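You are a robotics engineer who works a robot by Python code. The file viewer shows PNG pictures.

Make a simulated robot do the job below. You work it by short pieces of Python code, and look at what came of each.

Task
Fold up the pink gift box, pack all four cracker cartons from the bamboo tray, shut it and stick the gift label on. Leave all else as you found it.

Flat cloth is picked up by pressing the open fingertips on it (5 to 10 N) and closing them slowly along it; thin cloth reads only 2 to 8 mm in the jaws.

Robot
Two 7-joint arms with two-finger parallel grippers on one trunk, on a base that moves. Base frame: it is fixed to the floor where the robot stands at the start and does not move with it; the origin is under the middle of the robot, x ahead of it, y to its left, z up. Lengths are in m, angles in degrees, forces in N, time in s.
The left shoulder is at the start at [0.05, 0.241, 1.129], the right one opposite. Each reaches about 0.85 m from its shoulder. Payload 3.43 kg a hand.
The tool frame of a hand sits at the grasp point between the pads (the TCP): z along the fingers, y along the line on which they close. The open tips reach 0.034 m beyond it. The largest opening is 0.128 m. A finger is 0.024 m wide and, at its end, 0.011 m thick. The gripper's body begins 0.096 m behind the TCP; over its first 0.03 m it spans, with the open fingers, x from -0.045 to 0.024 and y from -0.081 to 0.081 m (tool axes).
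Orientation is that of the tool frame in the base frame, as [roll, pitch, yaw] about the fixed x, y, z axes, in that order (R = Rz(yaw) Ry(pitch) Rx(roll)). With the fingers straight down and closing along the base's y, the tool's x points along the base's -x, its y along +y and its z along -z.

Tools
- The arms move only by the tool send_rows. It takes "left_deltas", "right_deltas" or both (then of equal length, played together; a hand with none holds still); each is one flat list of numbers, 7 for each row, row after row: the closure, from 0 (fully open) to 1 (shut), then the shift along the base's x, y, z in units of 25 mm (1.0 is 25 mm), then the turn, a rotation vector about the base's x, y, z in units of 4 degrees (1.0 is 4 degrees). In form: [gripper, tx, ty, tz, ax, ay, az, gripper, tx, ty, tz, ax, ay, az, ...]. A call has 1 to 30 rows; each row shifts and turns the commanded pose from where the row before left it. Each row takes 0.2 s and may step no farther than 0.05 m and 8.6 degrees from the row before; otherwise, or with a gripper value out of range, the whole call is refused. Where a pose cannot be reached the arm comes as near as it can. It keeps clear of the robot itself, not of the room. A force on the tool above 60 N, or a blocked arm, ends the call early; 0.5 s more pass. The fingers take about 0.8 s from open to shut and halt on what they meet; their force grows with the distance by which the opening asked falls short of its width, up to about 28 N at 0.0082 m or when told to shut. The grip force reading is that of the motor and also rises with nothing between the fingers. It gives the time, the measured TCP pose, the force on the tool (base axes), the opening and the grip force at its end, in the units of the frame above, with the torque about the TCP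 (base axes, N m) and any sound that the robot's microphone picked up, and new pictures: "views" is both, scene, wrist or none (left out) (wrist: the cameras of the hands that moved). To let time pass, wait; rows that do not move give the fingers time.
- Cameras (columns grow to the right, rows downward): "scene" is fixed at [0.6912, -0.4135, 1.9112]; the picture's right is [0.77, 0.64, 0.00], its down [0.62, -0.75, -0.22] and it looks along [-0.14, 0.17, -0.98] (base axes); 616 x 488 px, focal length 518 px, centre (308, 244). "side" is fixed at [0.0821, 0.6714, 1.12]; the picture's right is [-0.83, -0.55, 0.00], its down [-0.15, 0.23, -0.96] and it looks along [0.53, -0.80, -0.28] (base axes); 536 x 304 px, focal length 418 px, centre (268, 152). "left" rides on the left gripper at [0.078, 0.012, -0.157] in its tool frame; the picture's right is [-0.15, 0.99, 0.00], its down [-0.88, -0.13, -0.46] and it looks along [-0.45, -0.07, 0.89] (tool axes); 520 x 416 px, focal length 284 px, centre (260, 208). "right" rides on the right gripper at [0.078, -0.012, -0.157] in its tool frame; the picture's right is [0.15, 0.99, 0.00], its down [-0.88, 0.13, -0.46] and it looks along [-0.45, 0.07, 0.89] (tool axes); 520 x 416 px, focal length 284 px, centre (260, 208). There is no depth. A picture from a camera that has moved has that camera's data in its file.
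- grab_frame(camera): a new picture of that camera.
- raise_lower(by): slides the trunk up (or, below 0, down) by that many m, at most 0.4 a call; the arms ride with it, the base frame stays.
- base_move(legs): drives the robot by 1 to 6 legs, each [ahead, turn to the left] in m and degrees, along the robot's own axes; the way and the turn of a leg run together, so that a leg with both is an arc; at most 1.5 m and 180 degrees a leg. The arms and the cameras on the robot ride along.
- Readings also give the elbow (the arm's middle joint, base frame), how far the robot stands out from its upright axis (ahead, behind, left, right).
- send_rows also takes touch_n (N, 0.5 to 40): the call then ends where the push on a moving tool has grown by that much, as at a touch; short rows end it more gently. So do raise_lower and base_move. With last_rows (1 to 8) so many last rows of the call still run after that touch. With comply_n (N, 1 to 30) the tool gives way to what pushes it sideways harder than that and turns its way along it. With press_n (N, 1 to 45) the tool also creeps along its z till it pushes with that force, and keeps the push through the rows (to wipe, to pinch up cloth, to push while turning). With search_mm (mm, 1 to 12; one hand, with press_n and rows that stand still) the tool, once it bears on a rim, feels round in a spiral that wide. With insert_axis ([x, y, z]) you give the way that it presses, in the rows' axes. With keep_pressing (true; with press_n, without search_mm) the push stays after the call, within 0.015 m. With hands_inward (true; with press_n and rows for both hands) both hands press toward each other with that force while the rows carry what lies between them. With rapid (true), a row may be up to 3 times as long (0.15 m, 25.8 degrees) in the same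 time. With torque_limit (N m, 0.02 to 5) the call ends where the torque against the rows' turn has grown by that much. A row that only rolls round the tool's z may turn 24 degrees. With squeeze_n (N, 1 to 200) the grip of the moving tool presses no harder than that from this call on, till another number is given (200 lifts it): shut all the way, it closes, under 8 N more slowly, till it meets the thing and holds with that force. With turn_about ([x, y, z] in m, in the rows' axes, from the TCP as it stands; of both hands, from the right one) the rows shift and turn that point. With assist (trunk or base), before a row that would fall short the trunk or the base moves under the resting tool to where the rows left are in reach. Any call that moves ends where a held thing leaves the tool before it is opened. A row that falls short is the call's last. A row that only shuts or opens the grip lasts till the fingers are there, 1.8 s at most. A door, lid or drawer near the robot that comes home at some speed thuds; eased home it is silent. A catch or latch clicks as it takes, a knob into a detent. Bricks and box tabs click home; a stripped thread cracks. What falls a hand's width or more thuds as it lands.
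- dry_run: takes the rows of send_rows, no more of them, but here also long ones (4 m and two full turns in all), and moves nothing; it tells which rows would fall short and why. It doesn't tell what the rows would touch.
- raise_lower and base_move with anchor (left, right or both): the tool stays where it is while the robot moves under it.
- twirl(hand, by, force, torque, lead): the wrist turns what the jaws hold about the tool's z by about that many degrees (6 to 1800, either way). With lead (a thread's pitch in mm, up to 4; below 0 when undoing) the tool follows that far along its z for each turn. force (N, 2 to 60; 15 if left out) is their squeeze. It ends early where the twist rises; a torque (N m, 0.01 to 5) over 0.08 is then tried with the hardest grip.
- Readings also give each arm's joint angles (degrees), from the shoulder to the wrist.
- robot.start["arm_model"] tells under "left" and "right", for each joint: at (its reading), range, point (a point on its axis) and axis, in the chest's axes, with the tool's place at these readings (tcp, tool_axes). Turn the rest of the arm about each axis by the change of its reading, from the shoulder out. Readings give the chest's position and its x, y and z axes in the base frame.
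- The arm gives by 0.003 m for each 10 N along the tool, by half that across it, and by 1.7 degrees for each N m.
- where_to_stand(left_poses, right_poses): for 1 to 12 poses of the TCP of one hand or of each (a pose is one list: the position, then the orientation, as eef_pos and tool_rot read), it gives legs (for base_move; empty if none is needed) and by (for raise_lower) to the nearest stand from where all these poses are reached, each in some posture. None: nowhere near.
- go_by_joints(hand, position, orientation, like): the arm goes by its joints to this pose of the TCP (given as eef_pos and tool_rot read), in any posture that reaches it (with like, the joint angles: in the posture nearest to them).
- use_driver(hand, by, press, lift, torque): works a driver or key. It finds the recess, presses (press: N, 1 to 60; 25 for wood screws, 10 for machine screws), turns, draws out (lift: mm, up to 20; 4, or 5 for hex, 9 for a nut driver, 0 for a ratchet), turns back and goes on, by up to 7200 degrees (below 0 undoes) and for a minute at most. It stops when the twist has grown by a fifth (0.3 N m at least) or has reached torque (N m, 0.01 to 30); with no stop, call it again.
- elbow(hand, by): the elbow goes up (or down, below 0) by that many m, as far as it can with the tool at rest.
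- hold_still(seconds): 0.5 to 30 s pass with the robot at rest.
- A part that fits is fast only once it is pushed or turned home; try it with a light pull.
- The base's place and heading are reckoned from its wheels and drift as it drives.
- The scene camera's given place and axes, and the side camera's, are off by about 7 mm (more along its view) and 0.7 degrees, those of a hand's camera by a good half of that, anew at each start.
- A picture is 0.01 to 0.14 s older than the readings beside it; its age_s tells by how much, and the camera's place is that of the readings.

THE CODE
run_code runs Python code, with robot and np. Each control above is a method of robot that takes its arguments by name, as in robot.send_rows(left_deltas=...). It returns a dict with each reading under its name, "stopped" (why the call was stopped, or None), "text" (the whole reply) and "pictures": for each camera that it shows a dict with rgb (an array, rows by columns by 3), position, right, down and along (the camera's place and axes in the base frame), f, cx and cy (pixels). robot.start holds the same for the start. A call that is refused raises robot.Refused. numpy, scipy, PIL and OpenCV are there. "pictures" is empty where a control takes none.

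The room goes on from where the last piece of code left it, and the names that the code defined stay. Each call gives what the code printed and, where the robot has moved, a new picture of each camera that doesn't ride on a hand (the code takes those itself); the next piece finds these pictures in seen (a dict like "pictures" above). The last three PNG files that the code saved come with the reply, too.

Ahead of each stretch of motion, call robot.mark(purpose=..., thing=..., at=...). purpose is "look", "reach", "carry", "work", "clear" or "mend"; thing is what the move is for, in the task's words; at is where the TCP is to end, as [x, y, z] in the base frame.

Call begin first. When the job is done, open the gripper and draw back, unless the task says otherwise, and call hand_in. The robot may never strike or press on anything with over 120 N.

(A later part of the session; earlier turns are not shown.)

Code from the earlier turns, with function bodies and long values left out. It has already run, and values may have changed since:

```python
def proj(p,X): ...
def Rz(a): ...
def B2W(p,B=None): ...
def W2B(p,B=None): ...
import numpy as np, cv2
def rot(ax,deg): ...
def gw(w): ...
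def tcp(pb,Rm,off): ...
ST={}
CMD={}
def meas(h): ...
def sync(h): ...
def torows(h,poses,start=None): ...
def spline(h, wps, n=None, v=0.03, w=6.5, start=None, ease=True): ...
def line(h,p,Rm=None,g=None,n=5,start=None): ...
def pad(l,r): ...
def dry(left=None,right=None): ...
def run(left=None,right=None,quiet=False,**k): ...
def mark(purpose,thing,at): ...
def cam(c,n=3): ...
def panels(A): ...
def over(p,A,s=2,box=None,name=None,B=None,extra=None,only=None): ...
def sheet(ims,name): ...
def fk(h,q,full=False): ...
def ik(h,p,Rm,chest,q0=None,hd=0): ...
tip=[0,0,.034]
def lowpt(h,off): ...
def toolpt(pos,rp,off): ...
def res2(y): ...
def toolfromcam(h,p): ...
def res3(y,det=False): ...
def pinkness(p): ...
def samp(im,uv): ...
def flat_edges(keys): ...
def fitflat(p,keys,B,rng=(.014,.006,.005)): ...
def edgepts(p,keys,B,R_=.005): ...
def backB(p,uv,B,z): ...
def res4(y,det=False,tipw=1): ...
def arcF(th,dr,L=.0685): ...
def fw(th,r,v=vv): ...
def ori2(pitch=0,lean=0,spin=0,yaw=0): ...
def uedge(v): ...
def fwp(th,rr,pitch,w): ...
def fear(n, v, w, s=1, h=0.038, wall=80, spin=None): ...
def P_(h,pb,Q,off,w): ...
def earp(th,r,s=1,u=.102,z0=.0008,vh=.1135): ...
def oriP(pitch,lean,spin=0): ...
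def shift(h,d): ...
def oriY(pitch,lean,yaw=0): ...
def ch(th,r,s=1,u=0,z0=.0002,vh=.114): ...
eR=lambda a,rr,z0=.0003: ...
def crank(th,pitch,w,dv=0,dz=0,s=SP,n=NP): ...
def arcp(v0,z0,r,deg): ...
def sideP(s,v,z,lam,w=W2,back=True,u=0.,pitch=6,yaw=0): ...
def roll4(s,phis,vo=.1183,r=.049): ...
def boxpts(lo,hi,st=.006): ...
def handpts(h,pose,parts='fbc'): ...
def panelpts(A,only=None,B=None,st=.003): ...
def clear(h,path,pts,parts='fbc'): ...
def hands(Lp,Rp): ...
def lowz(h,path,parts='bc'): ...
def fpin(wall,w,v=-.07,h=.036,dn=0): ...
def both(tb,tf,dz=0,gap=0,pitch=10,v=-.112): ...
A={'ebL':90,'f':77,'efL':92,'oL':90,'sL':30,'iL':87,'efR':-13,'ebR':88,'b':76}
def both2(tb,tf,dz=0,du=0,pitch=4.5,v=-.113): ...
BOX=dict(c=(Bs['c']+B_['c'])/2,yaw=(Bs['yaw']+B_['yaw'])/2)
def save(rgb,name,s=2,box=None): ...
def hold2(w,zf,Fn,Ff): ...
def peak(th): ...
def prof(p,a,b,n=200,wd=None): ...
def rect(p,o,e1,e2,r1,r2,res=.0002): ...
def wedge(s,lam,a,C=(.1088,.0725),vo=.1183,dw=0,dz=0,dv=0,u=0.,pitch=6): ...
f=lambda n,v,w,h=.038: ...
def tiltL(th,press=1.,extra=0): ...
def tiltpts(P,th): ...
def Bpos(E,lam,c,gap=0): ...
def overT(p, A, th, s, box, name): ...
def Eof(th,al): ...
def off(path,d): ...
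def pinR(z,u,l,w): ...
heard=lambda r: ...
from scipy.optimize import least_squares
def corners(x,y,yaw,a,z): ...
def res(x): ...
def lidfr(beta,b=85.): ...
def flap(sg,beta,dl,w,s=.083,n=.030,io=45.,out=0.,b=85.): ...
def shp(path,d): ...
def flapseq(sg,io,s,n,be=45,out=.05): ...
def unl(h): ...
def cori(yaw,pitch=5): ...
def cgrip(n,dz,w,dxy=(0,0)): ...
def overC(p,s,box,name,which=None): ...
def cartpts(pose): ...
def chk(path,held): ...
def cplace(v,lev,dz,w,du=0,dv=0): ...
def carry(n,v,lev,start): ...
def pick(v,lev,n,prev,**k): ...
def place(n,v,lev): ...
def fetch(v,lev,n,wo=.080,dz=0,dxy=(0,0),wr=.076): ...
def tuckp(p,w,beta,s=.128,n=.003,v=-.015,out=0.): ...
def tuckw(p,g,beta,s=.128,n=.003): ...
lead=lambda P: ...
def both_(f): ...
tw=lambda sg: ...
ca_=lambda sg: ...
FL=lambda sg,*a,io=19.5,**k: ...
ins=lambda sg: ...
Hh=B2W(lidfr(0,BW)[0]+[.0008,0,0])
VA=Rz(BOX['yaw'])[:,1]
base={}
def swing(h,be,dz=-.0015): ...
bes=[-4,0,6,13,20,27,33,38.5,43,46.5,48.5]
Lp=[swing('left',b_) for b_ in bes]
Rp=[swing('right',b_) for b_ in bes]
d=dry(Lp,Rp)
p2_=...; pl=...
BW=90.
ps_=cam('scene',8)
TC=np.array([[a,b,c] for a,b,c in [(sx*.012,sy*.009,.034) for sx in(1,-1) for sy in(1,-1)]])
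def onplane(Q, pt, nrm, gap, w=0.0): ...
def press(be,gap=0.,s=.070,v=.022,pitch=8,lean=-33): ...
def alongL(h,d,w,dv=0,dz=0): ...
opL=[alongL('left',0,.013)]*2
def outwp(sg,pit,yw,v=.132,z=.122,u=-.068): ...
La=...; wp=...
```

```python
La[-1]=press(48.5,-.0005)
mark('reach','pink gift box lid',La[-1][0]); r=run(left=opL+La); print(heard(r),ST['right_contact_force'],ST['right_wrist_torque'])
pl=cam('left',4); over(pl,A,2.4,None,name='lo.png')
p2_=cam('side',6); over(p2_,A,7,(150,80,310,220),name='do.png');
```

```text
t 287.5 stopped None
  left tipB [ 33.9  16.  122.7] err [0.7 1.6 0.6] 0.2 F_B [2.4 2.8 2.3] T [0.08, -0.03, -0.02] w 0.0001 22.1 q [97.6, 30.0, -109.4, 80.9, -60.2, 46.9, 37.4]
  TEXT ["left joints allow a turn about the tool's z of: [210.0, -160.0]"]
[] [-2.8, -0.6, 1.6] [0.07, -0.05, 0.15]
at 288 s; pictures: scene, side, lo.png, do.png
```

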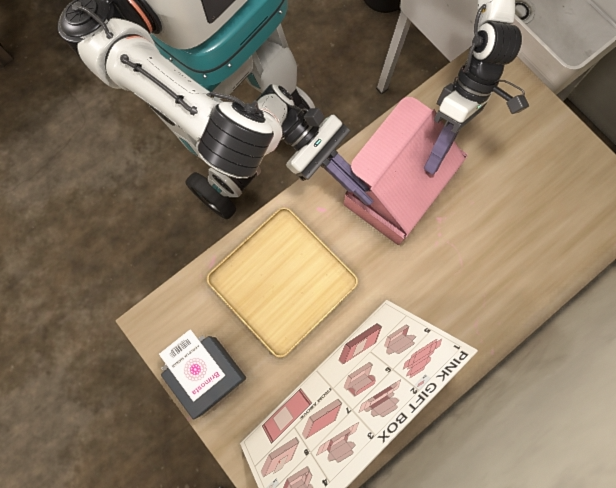

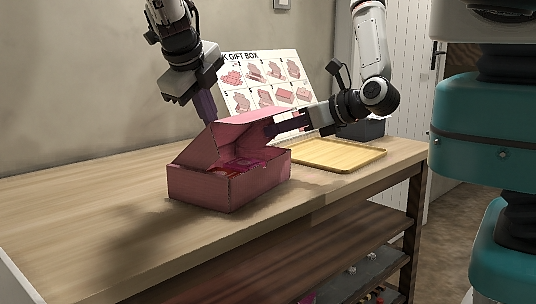

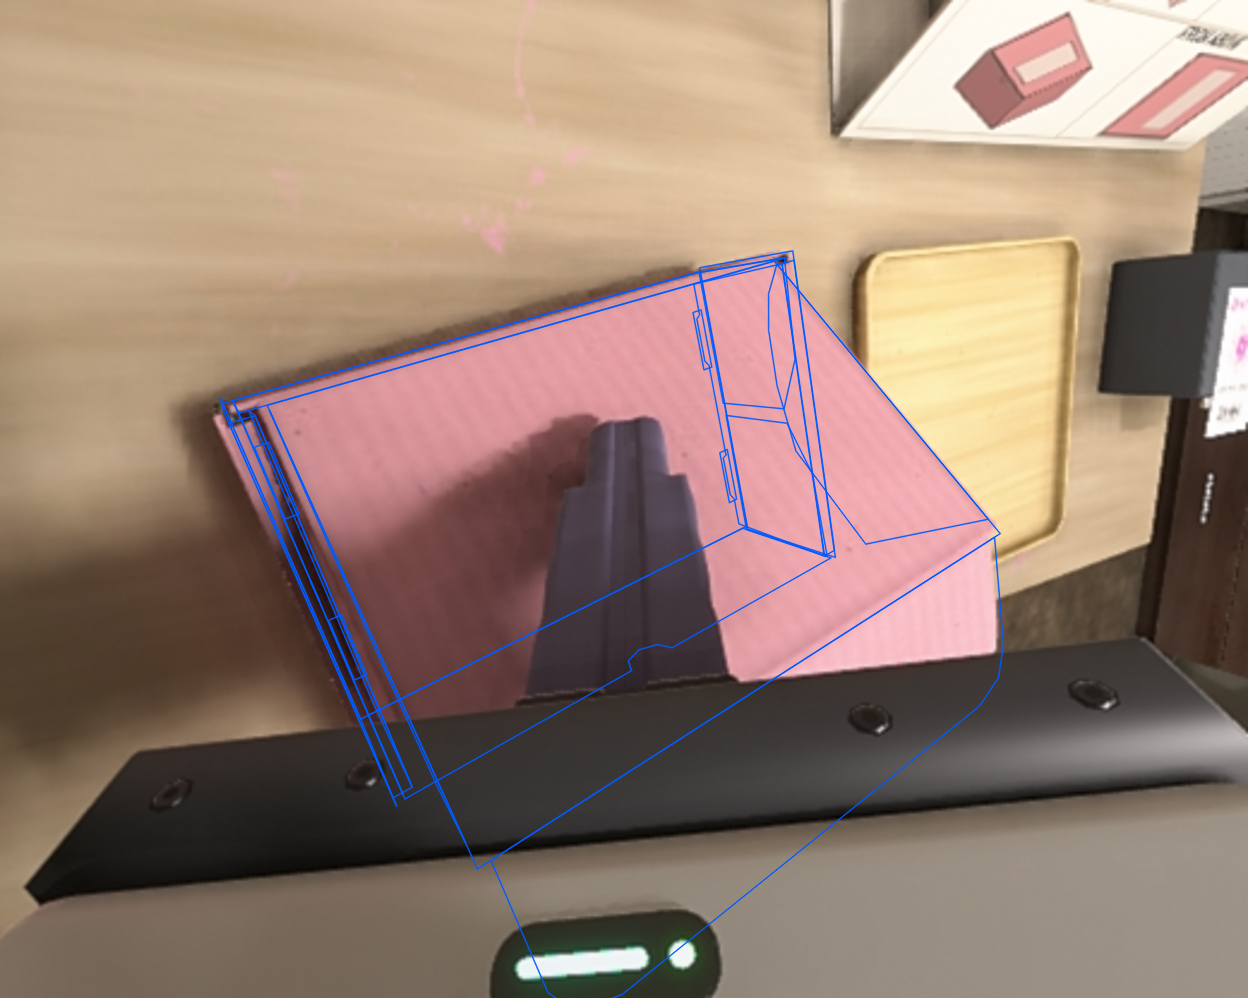

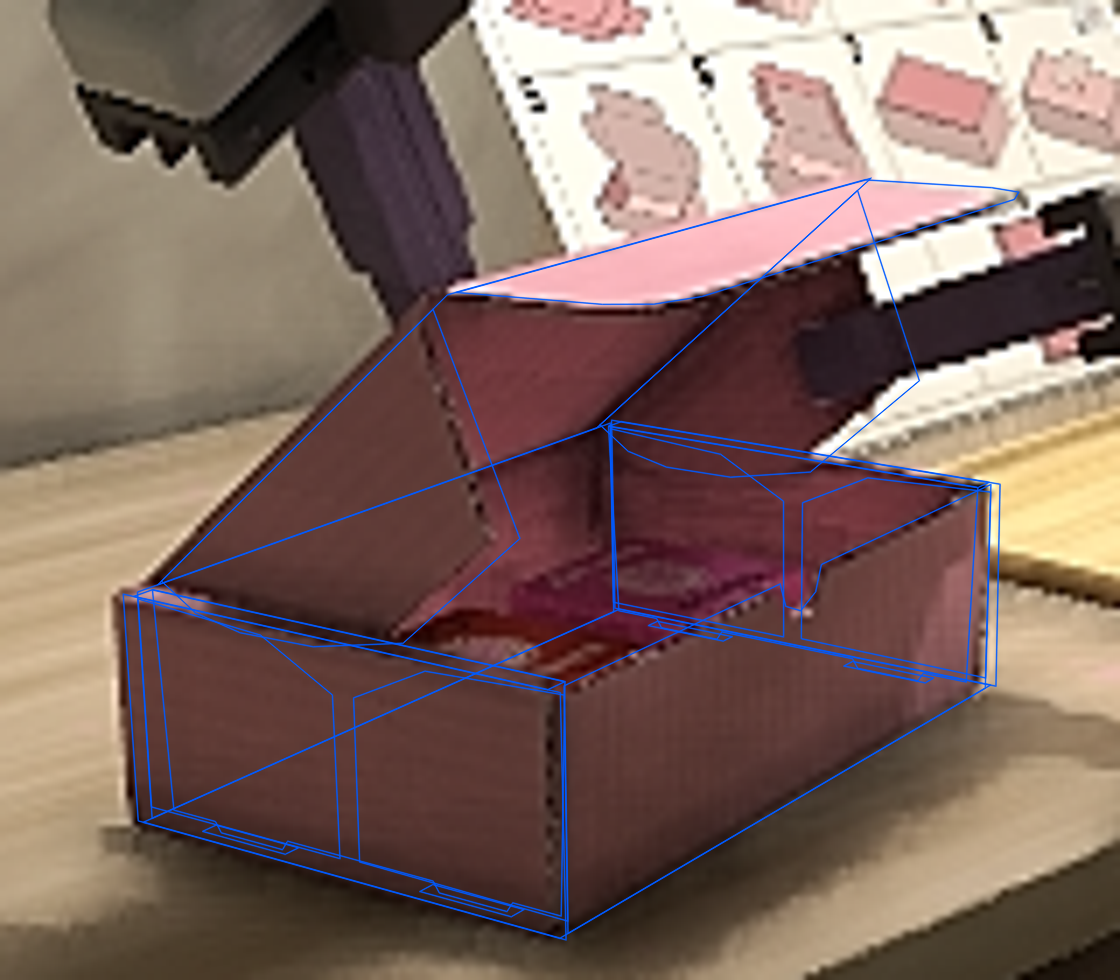

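```python
BOX['c']=B2W(np.array([.0005,.002,0]))
def poke(be,ga,rE,gap=0.,pitch=20,v=-.010):
    H,sh,nh=lidfr(be,BW); g=np.radians(ga); th=sh*np.cos(g)+nh*np.sin(g); on=sh*np.sin(g)-nh*np.cos(g)
    Q=ori2(pitch=pitch,spin=180); Qb=Rz(-BOX['yaw'])@Q; E=np.array([.012,0,.034])
    lift=(Qb@E)@on-(TC@Qb.T@on).min()
    return (tcp(H+.1445*sh+rE*th+(gap+.0011+lift)*on+[0,v,0],Q,E),Q,1.0)
def Eof_(p): return np.round(W2B(p[0]+p[1]@np.array([.012,0,.034]))*1000,1),np.round(W2B(p[0]+p[1]@np.array([-.012,0,.034]))*1000,1)
opR=[alongL('right',0,.013)]*2
wp=[alongL('right',.034,.013,-.001),outwp(-1,62,4),P_('right',[-.066,-.142,.165],ori2(pitch=46,spin=180),tip,.006),P_('right',[-.066,-.095,.192],ori2(pitch=33,spin=180),tip,.004),poke(48.5,39,.026,.016,24,v=-.022),poke(48.5,39,.026,.001,22)]
Ra=spline('right',wp,start=opR[-1],v=.03,w=6.5)
print(len(Ra),clear('right',Ra,panelpts(A)),min(hands([CMD['left']],Ra)))
sq=[(49,46,.027,21),(50,54,.030,20),(51.5,62,.035,19),(53,70,.041,18),(54.5,78,.046,17),(56,86,.050,16),(57.5,93,.052,15),(59,99,.053,15),(60.5,104,.053,15),(62,107,.053,15)]
Rb=[poke(b_,g_,r_,0,p_) for b_,g_,r_,p_ in sq]; Lb=[press(b_,-.0018) for b_,g_,r_,p_ in sq]
for (b_,g_,r_,p_),x in zip(sq,Rb):
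    H,sh,nh=lidfr(b_,BW); g=np.radians(g_); print(b_,g_,Eof_(x),np.round((H+.1445*sh+.062*(sh*np.cos(g)+nh*np.sin(g)))*1000,1))
print(hands(Lb,Rb))
dry(None,opR+Ra+Rb);
```

```text
13 [5, 5, 19, 18, 19, 26, 21, 15, 18, 18, 17, 16, 2] 61
49 46 (array([-62.6, -10. , 168.9]), array([-85. , -10. , 160.3])) [-96.8   0.  158.1]
50 54 (array([-66.7, -10. , 157.9]), array([-89.2, -10. , 149.7])) [-96.9   0.  146.6]
51.5 62 (array([-71.6, -10. , 145.8]), array([-94.3, -10. , 137.9])) [-95.9   0.  134. ]
53 70 (array([-76.4, -10. , 134.3]), array([-99.2, -10. , 126.9])) [-93.4   0.  121.9]
54.5 78 (array([-78.3, -10. , 122.4]), array([-101.2,  -10. ,  115.4])) [-89.4   0.  110.8]
56 86 (array([-77.4, -10. , 110.8]), array([-100.5,  -10. ,  104.2])) [-84.    0.  100.7]
57.5 93 (array([-74.4, -10. , 101.7]), array([-97.6, -10. ,  95.5])) [-78.4   0.   92.4]
59 99 (array([-70.7, -10. ,  94.4]), array([-93.9, -10. ,  88.2])) [-73.1   0.   85.7]
60.5 104 (array([-67. , -10. ,  89.1]), array([-90.2, -10. ,  82.9])) [-68.3   0.   80.2]
62 107 (array([-64.8, -10. ,  84.8]), array([-88. , -10. ,  78.6])) [-65.4   0.   75.7]
[55, 48, 41, 36, 30, 23, 16, 12, 10, 7]
DRY every row is in reach
at 288 s; pictures: scene, side
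```

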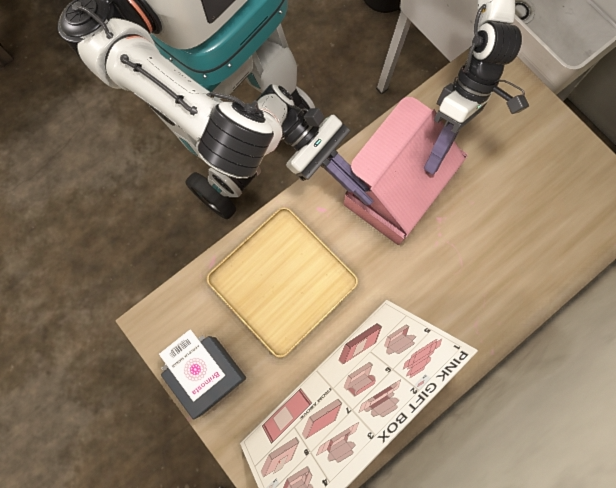

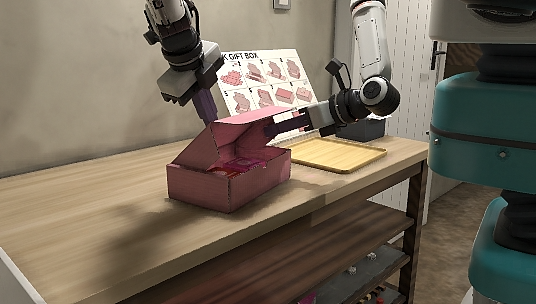

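```python
VP=-.016
wp=wp[:4]+[poke(48.5,39,.026,.016,27,v=-.026),poke(48.5,39,.026,.001,25,v=VP)]
Ra=spline('right',wp,start=opR[-1],v=.026,w=6.0)
sq=[(49,46,.027,25),(50,54,.029,25),(51.5,62,.033,25),(53,70,.040,25),(54.5,78,.046,25),(56,86,.050,25),(57.5,93,.052,25),(59,99,.053,25),(60.3,103,.053,25),(61.3,106,.053,25)]
Rb=[poke(b_,g_,r_,0,p_,v=VP) for b_,g_,r_,p_ in sq]; Lb=[press(b_,-.0018) for b_,g_,r_,p_ in sq]
print(clear('right',Ra,panelpts(A)),hands(Lb,Rb))
if 'short' not in dry(None,opR+Ra+Rb)['text']:
    mark('reach','pink gift box tuck flap',Ra[-1][0]); r=run(right=opR+Ra); print(heard(r),ST['left_contact_force'])
    pr=cam('right',4); over(pr,A,2.4,None,name='ro.png')
    p2_=cam('side',6); over(p2_,A,7,(150,80,310,220),name='do.png');
```

```text
[5, 4, 13, 19, 17, 22, 27, 15, 18, 18, 18, 17, 16, 2] [66, 61, 57, 56, 54, 51, 46, 41, 37, 34]
DRY every row is in reach
t 291.6 stopped None
  right tipB [-69.8 -16.5 176.6] err [ 0.6 -0.3  2.8] 0.5 F_B [-0.6 -0.3  0. ] T [0.01, 0.03, -0.01] w 0.0001 21.9 q [118.6, 11.8, -111.9, 110.0, -94.3, 68.6, 97.2]
  TEXT ["right joints allow a turn about the tool's z of: [80.0, -260.0]"]
[] [0.9, 1.4, 2.8]
at 292 s; pictures: scene, side, ro.png, do.png
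```

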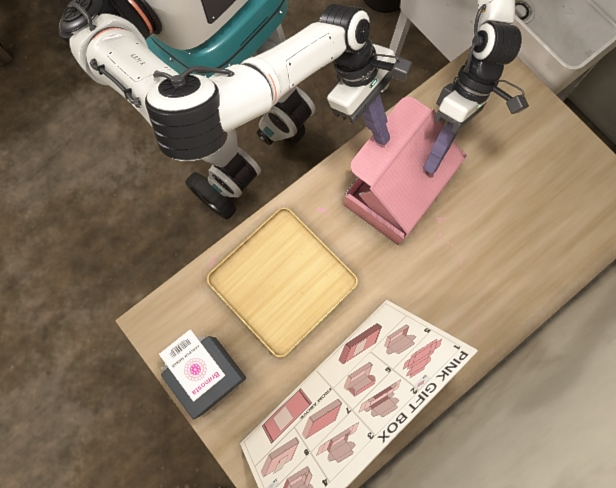

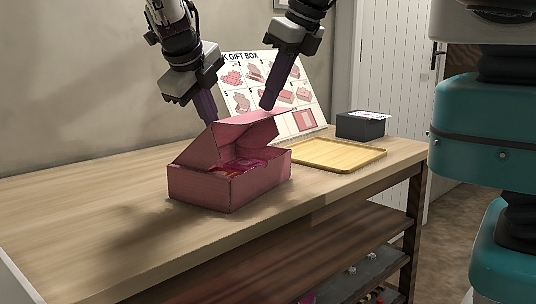

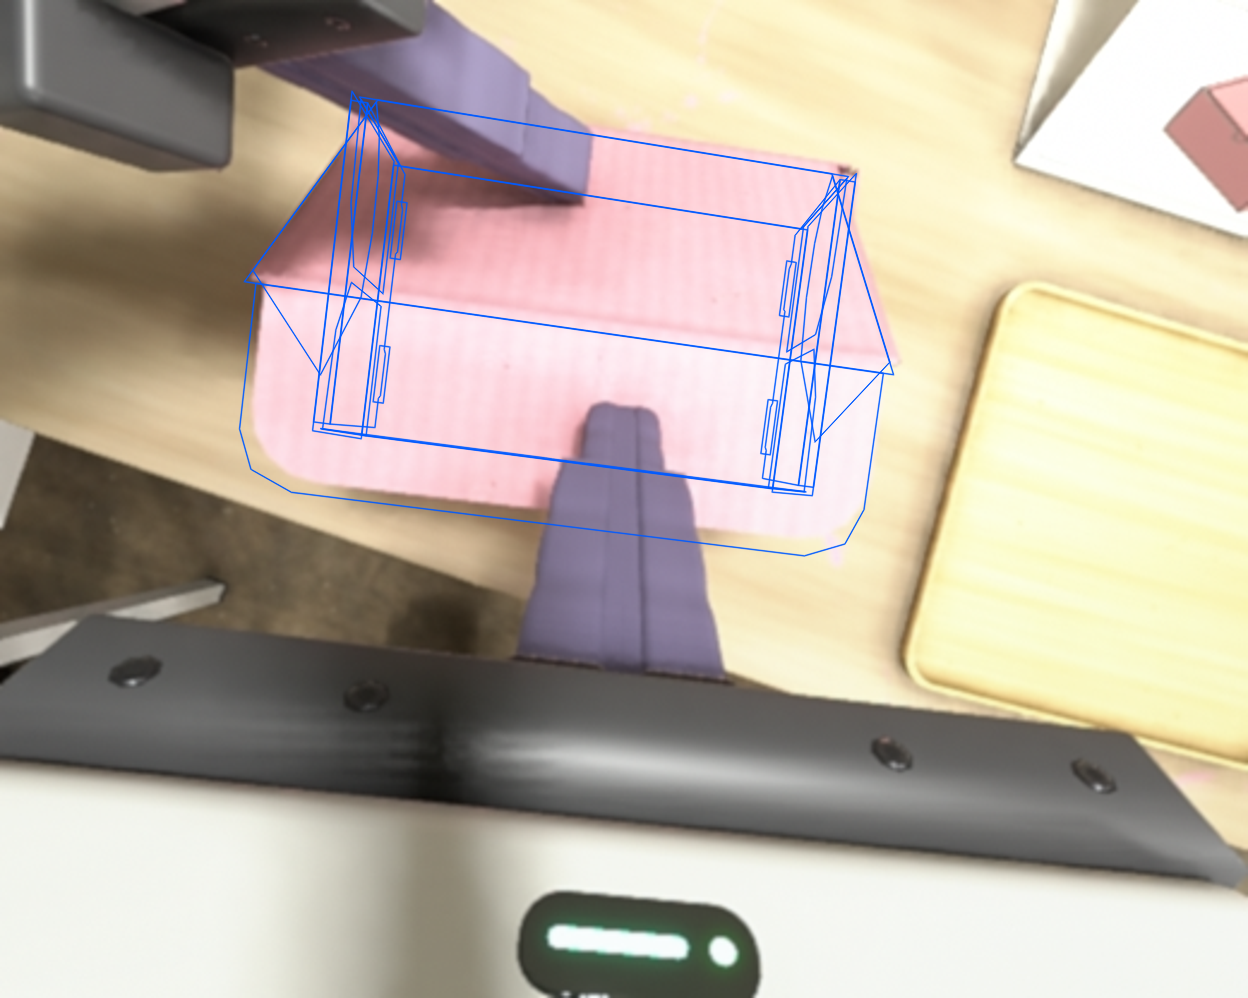

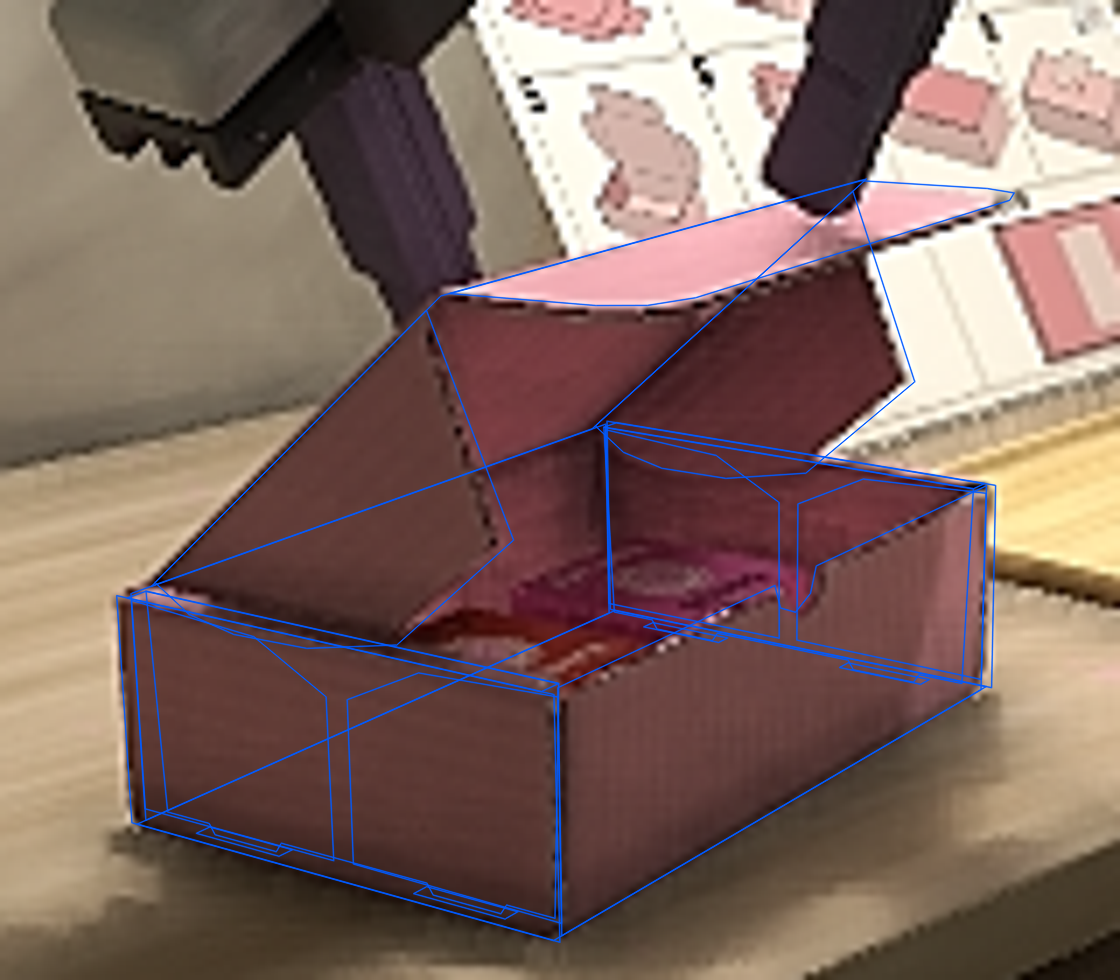

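```python
Rb2=off(Rb,[.5,0,-2])
mark('work','pink gift box tuck flap',Rb2[-1][0]); r=run(left=Lb+[Lb[-1]],right=Rb2+[Rb2[-1]]); print(heard(r))
A.update(l=61.3,t=106,dL=88,dR=88)
print(lowpt('right',[.012,0,.034]))
pr=cam('right',4); over(pr,A,4,(100,20,400,260),name='ro.png')
p2_=cam('side',8); over(p2_,A,8,(155,105,305,220),name='do.png'); save(p2_['rgb'],'d.png',8,(155,105,305,220));
```

```text
t 294.1 stopped None
  left tipB [ 23.2  15.5 108. ] err [-0.3  1.1 -0.3] 0.1 F_B [ 0.   1.1 -0.7] T [-0.03, 0.01, 0.04] w 0.0001 21.7 q [96.8, 31.2, -110.4, 83.8, -61.7, 44.7, 38.5]
  right tipB [-75.6 -16.   82.8] err [0.  0.1 3.1] 0.6 F_B [-0.2 -0.6  1.6] T [0.0, -0.02, -0.01] w 0.0001 22.2 q [109.9, 7.3, -120.7, 110.2, -107.6, 62.6, 107.5]
  TEXT ["left joints allow a turn about the tool's z of: [210.0, -160.0]", "right joints allow a turn about the tool's z of: [110.0, -280.0]"]
[]
[-64.7275 -16.0501  87.9783]
at 294 s; pictures: scene, side, ro.png, do.png, d.png
```

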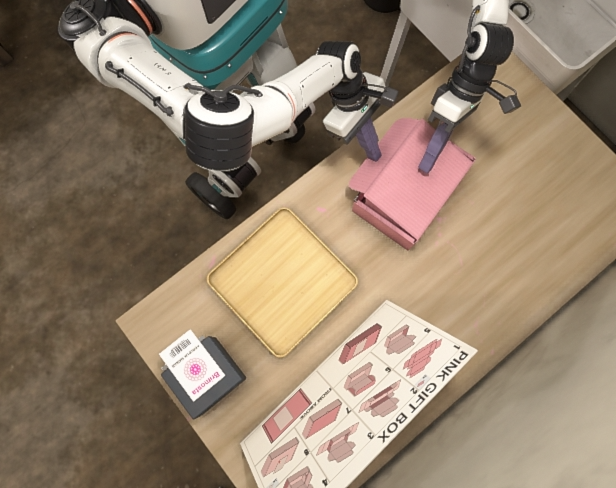

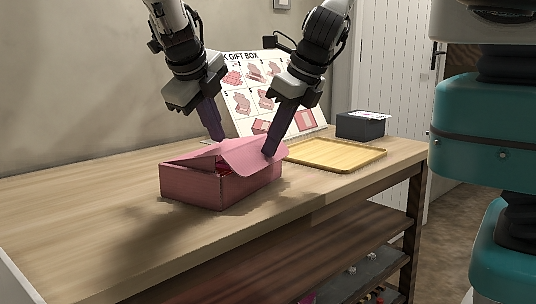

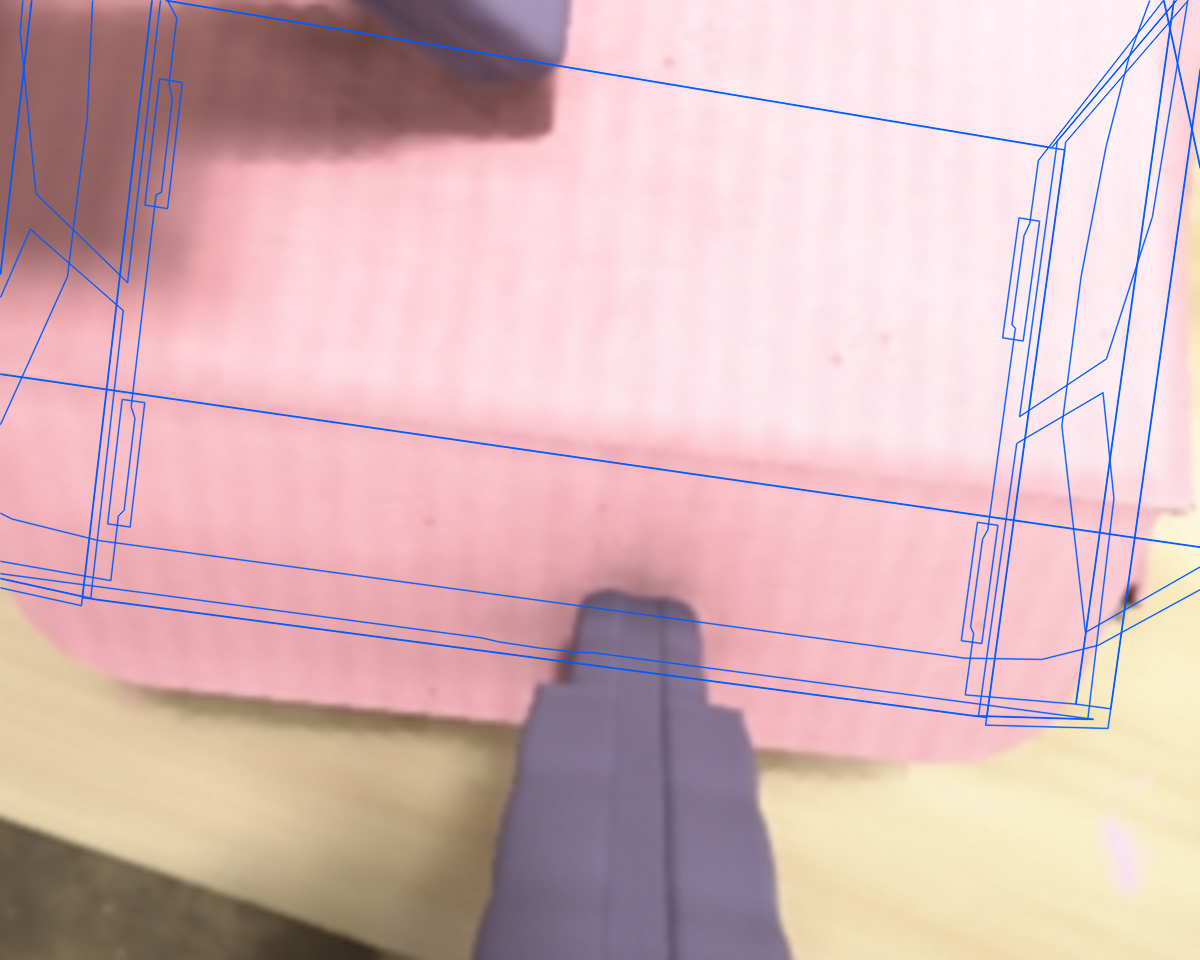

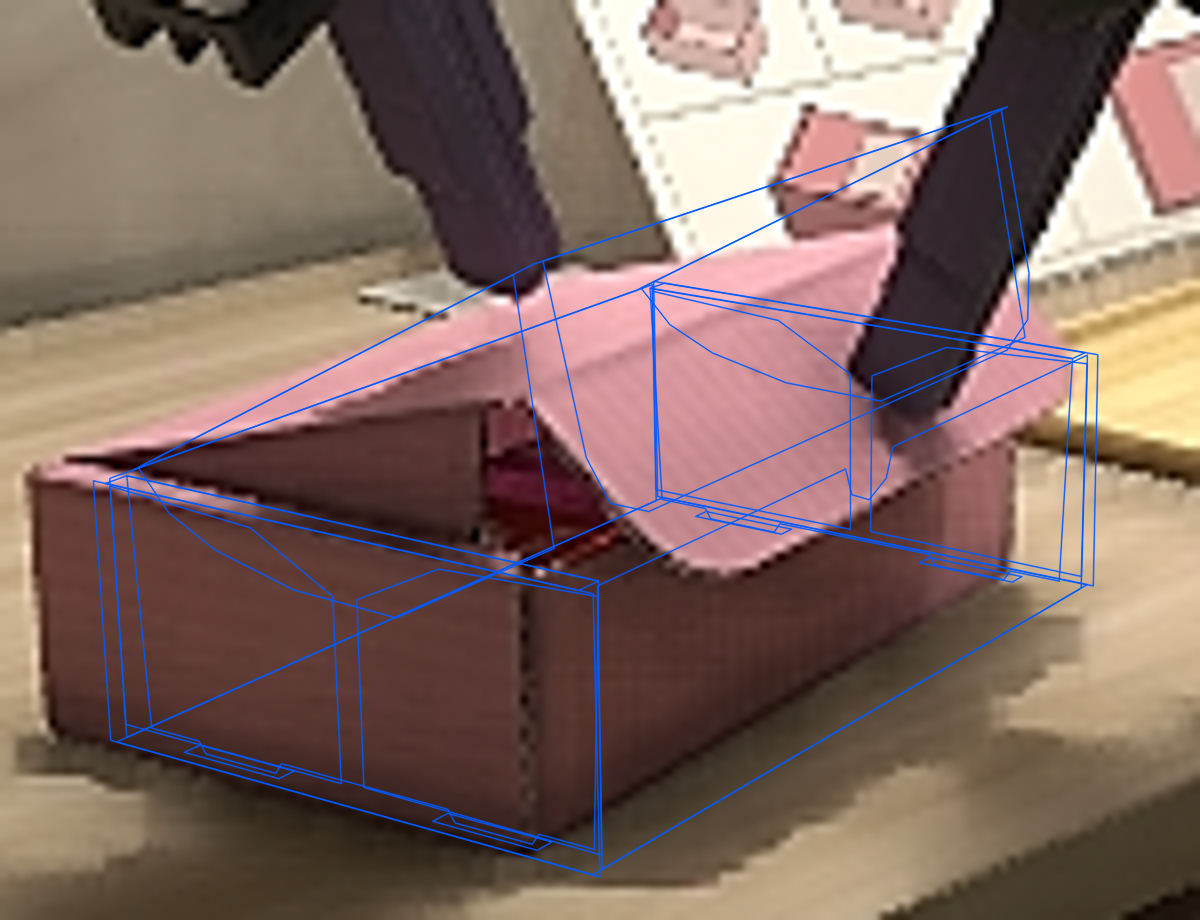

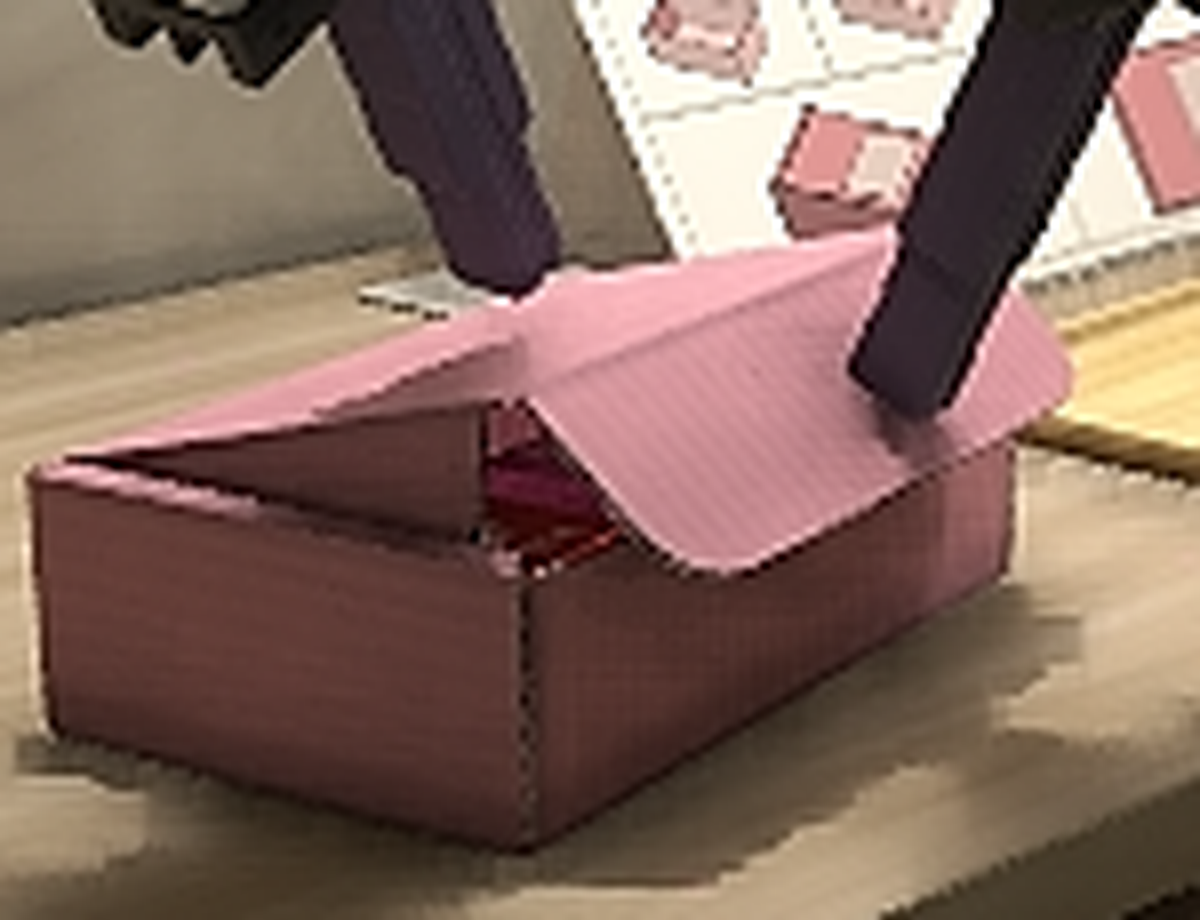

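```python
from scipy.optimize import minimize
def pinkmask(p):
    a=p['rgb'].astype(float)+1; r_,g_,b_=a[...,0],a[...,1],a[...,2]
    return ((b_/g_>.955)&(r_/g_>1.035+.25*np.clip((235-r_)/120,0,1))&(r_>35))
def fitpts(obs,x0,free):
    # obs: (picture, function of (beta,gamma) -> box point, pixel)
    def rs(y):
        x=np.array(x0,float); x[free]=y; B=dict(c=np.array([x[0],x[1],.8015]),yaw=x[2])
        return np.concatenate([(proj(p,B2W(np.array(f(x[3],x[4]),float),B))-np.array(px))*wt for p,f,px,wt in obs])
    o=least_squares(rs,np.array(x0,float)[free],x_scale=np.array([.001,.001,.01,1,1])[free]); x=np.array(x0,float); x[free]=o.x
    print('res',np.round(o.fun,1)); return x
def lidpt(s,v,n=-.001): return lambda be,ga:(lambda H,sh,nh:H+s*sh+n*nh+[0,v,0])(*lidfr(be,BW))
def tuckpt(r_,v): return lambda be,ga:(lambda H,sh,nh:H+.1445*sh+r_*(sh*np.cos(np.radians(ga))+nh*np.sin(np.radians(ga)))+[0,v,0])(*lidfr(be,BW))
fx=lambda *a:(lambda be,ga:np.array(a)/1000)
S8=lambda x,y:(155+x/8,105+y/8); R4=lambda x,y:(100+x/4,20+y/4)
obs=[(p2_,fx(75,117,0),S8(50,730),1),(p2_,fx(-75,117,0),S8(528,850),1),(p2_,fx(-75,-114,0),S8(1008,572),1),(p2_,fx(75,117,70),S8(30,470),1),(p2_,fx(-75,117,69.5),S8(522,575),1),
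     (p2_,lidpt(.1445,.1045),S8(520,398),1),(p2_,lidpt(.1445,-.1045),S8(893,228),.7),(pr,lidpt(.1445,-.1045),R4(1190,508),.7),(p2_,tuckpt(.0615,.080),S8(745,570),.5),(pr,tuckpt(.0615,-.080),R4(935,764),.5)]
x=fitpts(obs,[*BOX['c'][:2],BOX['yaw'],72,57],[0,1,2,3,4]); print(x[:2],np.degrees(x[2]),x[3:],BOX)
Bf=dict(c=np.array([x[0],x[1],.8015]),yaw=x[2]); A.update(l=x[3],t=x[4])
ps_=cam('scene',8); pl=cam('left',4)
over(ps_,A,7,(330,90,500,270),name='s.png',B=Bf); over(pl,A,2.4,None,name='lo.png',B=Bf); over(pr,A,2.4,None,name='ro.png',B=Bf);
```

```text
res [-0.6  0.3  0.2  0.9 -0.3 -0.3 -0.5 -0.4 -0.1 -0.4 -0.4  0.2  6.3 -1.
 -0.6 -1.   0.7  0.1  0.5 -0.4]
[0.6246 0.0154] 3.546347129096851 [75.814  53.3823] {'c': array([0.6006, 0.0145, 0.8015]), 'yaw': np.float64(0.028129679020381503)}
at 294 s; pictures: s.png, lo.png, ro.png
```

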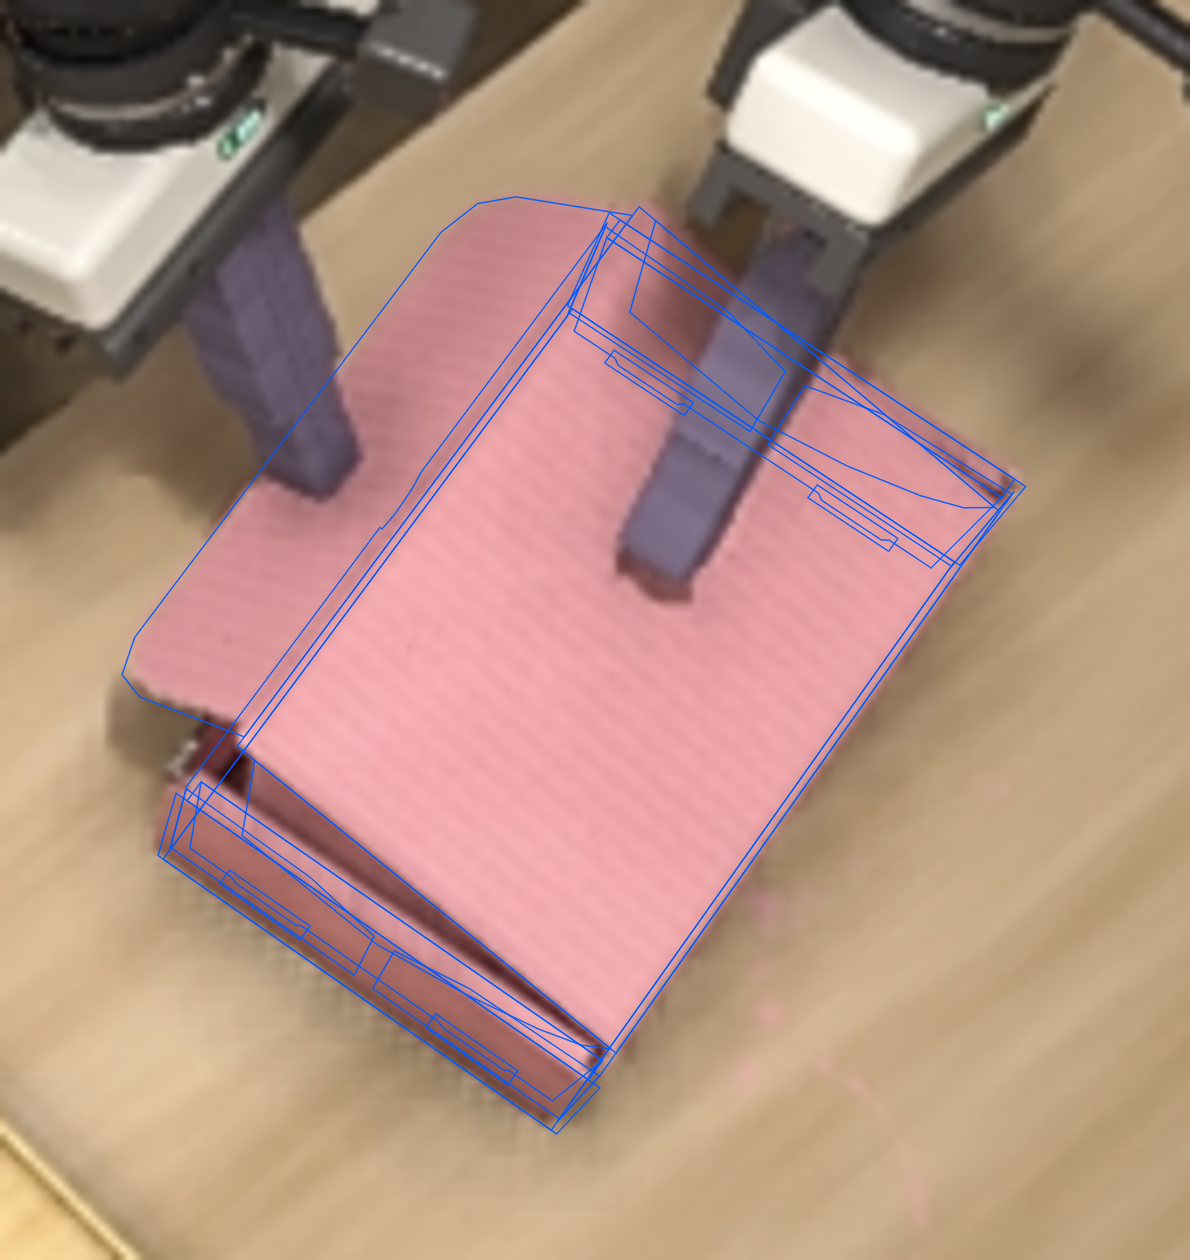

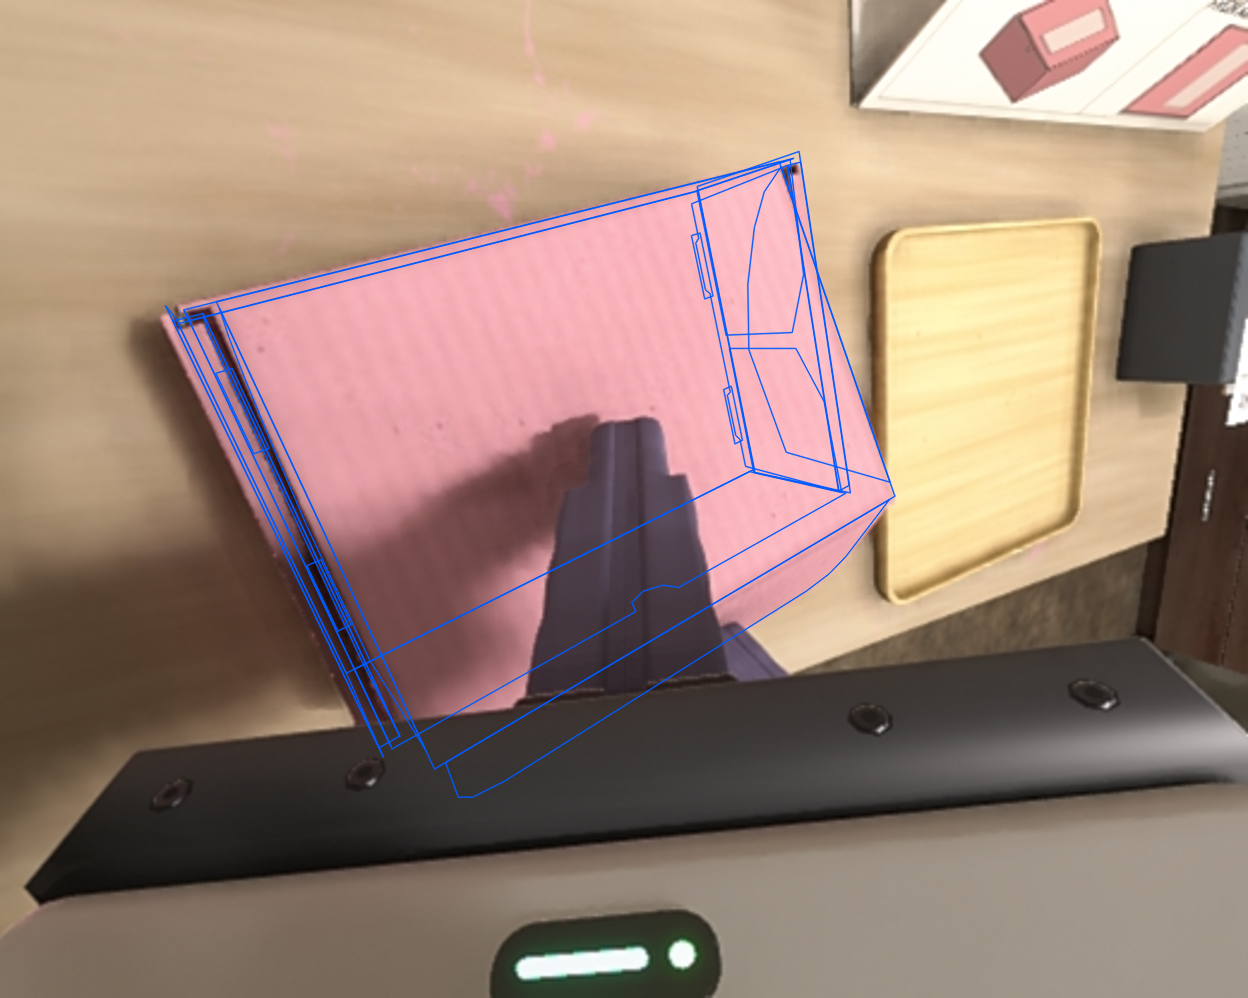

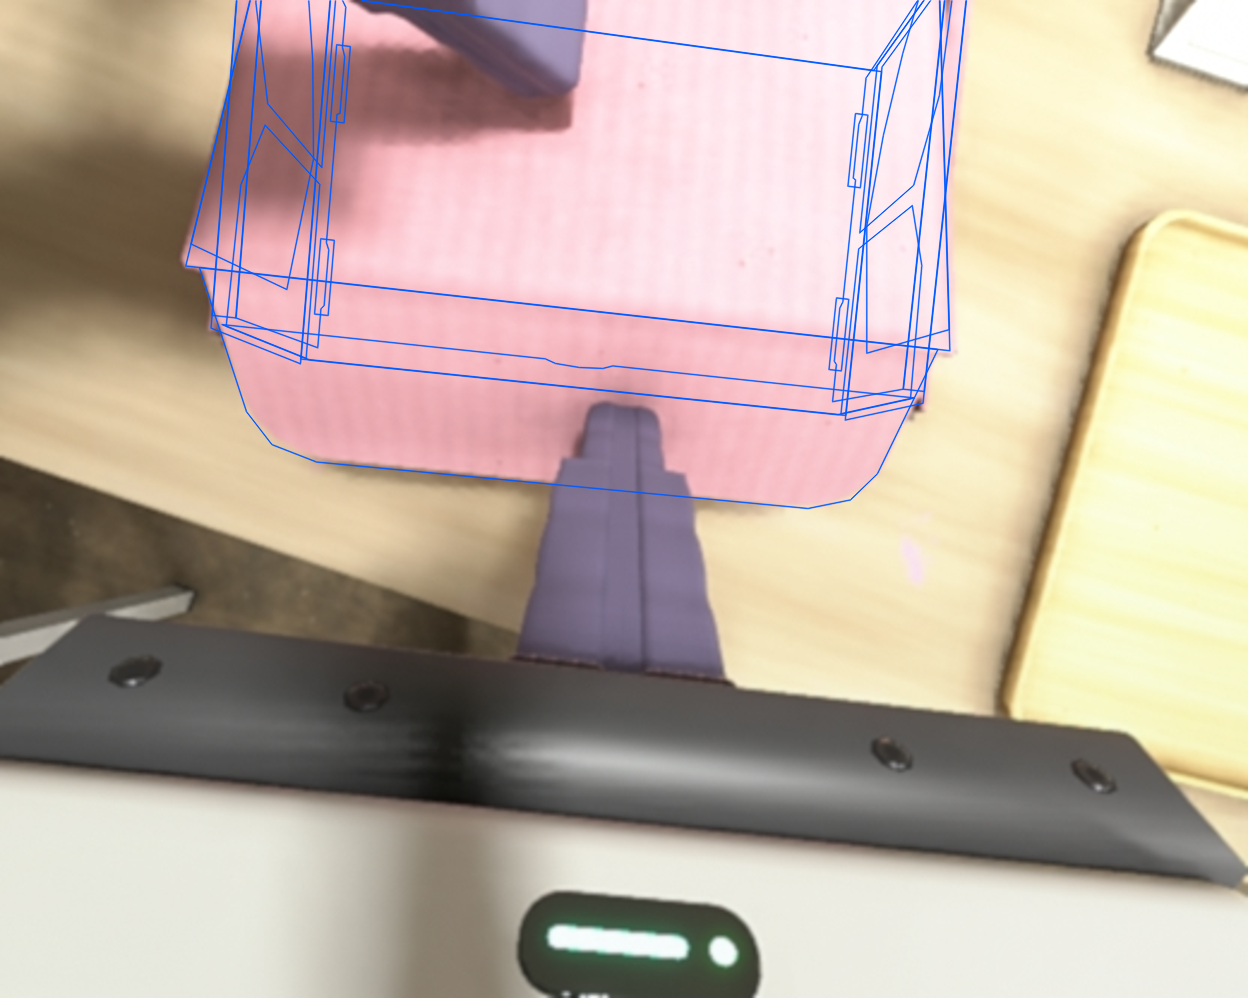

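```python
BOX['c']=Bf['c'].copy(); BOX['yaw']=np.radians(3.2); VA=Rz(BOX['yaw'])[:,1]
TL=.062
def poke2(be,ga,a=.007,gap=0.,pitch=45,v=-.008):
    H,sh,nh=lidfr(be,BW); g=np.radians(ga); th=sh*np.cos(g)+nh*np.sin(g); on=sh*np.sin(g)-nh*np.cos(g)
    Q=ori2(pitch=pitch,spin=180); T=H+.1445*sh+[0,v,0]+(gap+.0011)*on
    if be+ga-90<pitch: return (tcp(T+TL*th,Q,[.012-a,0,.034]),Q,1.0)
    return (tcp(T+(TL-a)*th,Q,[.012,0,.034]),Q,1.0)
def stop(gap,z=.069,v=.004,pitch=5): return P_('left',[.0755+gap,v,z],ori2(pitch=pitch,lean=-30,spin=180),[-.012,0,.010],0)
La=spline('left',[stop(-.045,.130,.02,7),stop(.006,.112,.008),stop(.007,.078),stop(.003,.069),stop(.0005)],v=.026)
print(len(La),clear('left',La,panelpts(A)))
Ra=spline('right',[poke2(72,47,.016,pitch=29,v=-.014),poke2(66,43,.012,pitch=36,v=-.011),poke2(60,41,.009,pitch=43),poke2(56,40,.008,pitch=46)],n=10)
Ra=off(Ra,[0,0,-2])
for p in Ra: print(Eof_(p))
print(hands([La[-1]],Ra))
Rr=[CMD['right']]*(len(La)-3)+Ra
if 'short' not in dry(La,Rr)['text']:
    mark('mend','pink gift box tuck flap',Ra[-1][0]); r=run(left=La,right=Rr+[Ra[-1]]*2); print(heard(r))
    A.update(l=56,t=40)
    pr=cam('right',4); over(pr,A,2.4,None,name='ro.png'); pl=cam('left',4); over(pl,A,2.4,None,name='lo.png')
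    p2_=cam('side',8); over(p2_,A,8,(145,95,305,220),name='do.png')
```

```text
9 [15, 20, 24, 26, 24, 17, 10, 7, 2]
(array([-96.8, -14.1,  85. ]), array([-118.3,  -13.7,   74.3]))
(array([-103.1,  -14.1,   88.7]), array([-124.3,  -14. ,   77.3]))
(array([-105.6,  -13.7,   94.2]), array([-126.3,  -13.7,   82. ]))
(array([-107. ,  -12.6,  102.4]), array([-127.1,  -12.6,   89.4]))
(array([-107.4,  -11.3,  111.3]), array([-126.9,  -11.3,   97.4]))
(array([-106.9,  -10.1,  118.7]), array([-125.9,  -10.1,  104. ]))
(array([-106.4,   -8.9,  125.3]), array([-124.7,   -8.9,  109.8]))
(array([-105.8,   -8.1,  132.1]), array([-123.6,   -8.1,  115.9]))
(array([-104.5,   -7.9,  139.9]), array([-121.7,   -7.9,  123.1]))
(array([-102. ,   -8. ,  147.9]), array([-118.7,   -8. ,  130.7]))
[141, 154, 160, 158, 154, 151, 148, 146, 143, 139]
DRY every row is in reach
t 297.7 stopped None
  left tipB [89.4 -5.9 49.9] err [-0.5  2.3  0.4] 0.3 F_B [-0.1  0.8 -0.7] T [-0.02, 0.0, -0.02] w 0.0001 22.1 q [84.0, 9.0, -104.0, 38.4, -54.9, 58.0, 19.8]
  right tipB [-110.3   -8.3  141.3] err [ 0.  -0.3  1.9] 0.2 F_B [ 0.3 -0.6 -0.3] T [0.01, 0.0, 0.03] w 0.0001 22.0 q [115.6, 2.1, -121.0, 125.5, -127.3, 76.9, 131.1]
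  TEXT ["left joints allow a turn about the tool's z of: [190.0, -160.0]", "right joints allow a turn about the tool's z of: [90.0, -90.0]"]
[]
at 298 s; pictures: scene, side, ro.png, lo.png, do.png
```

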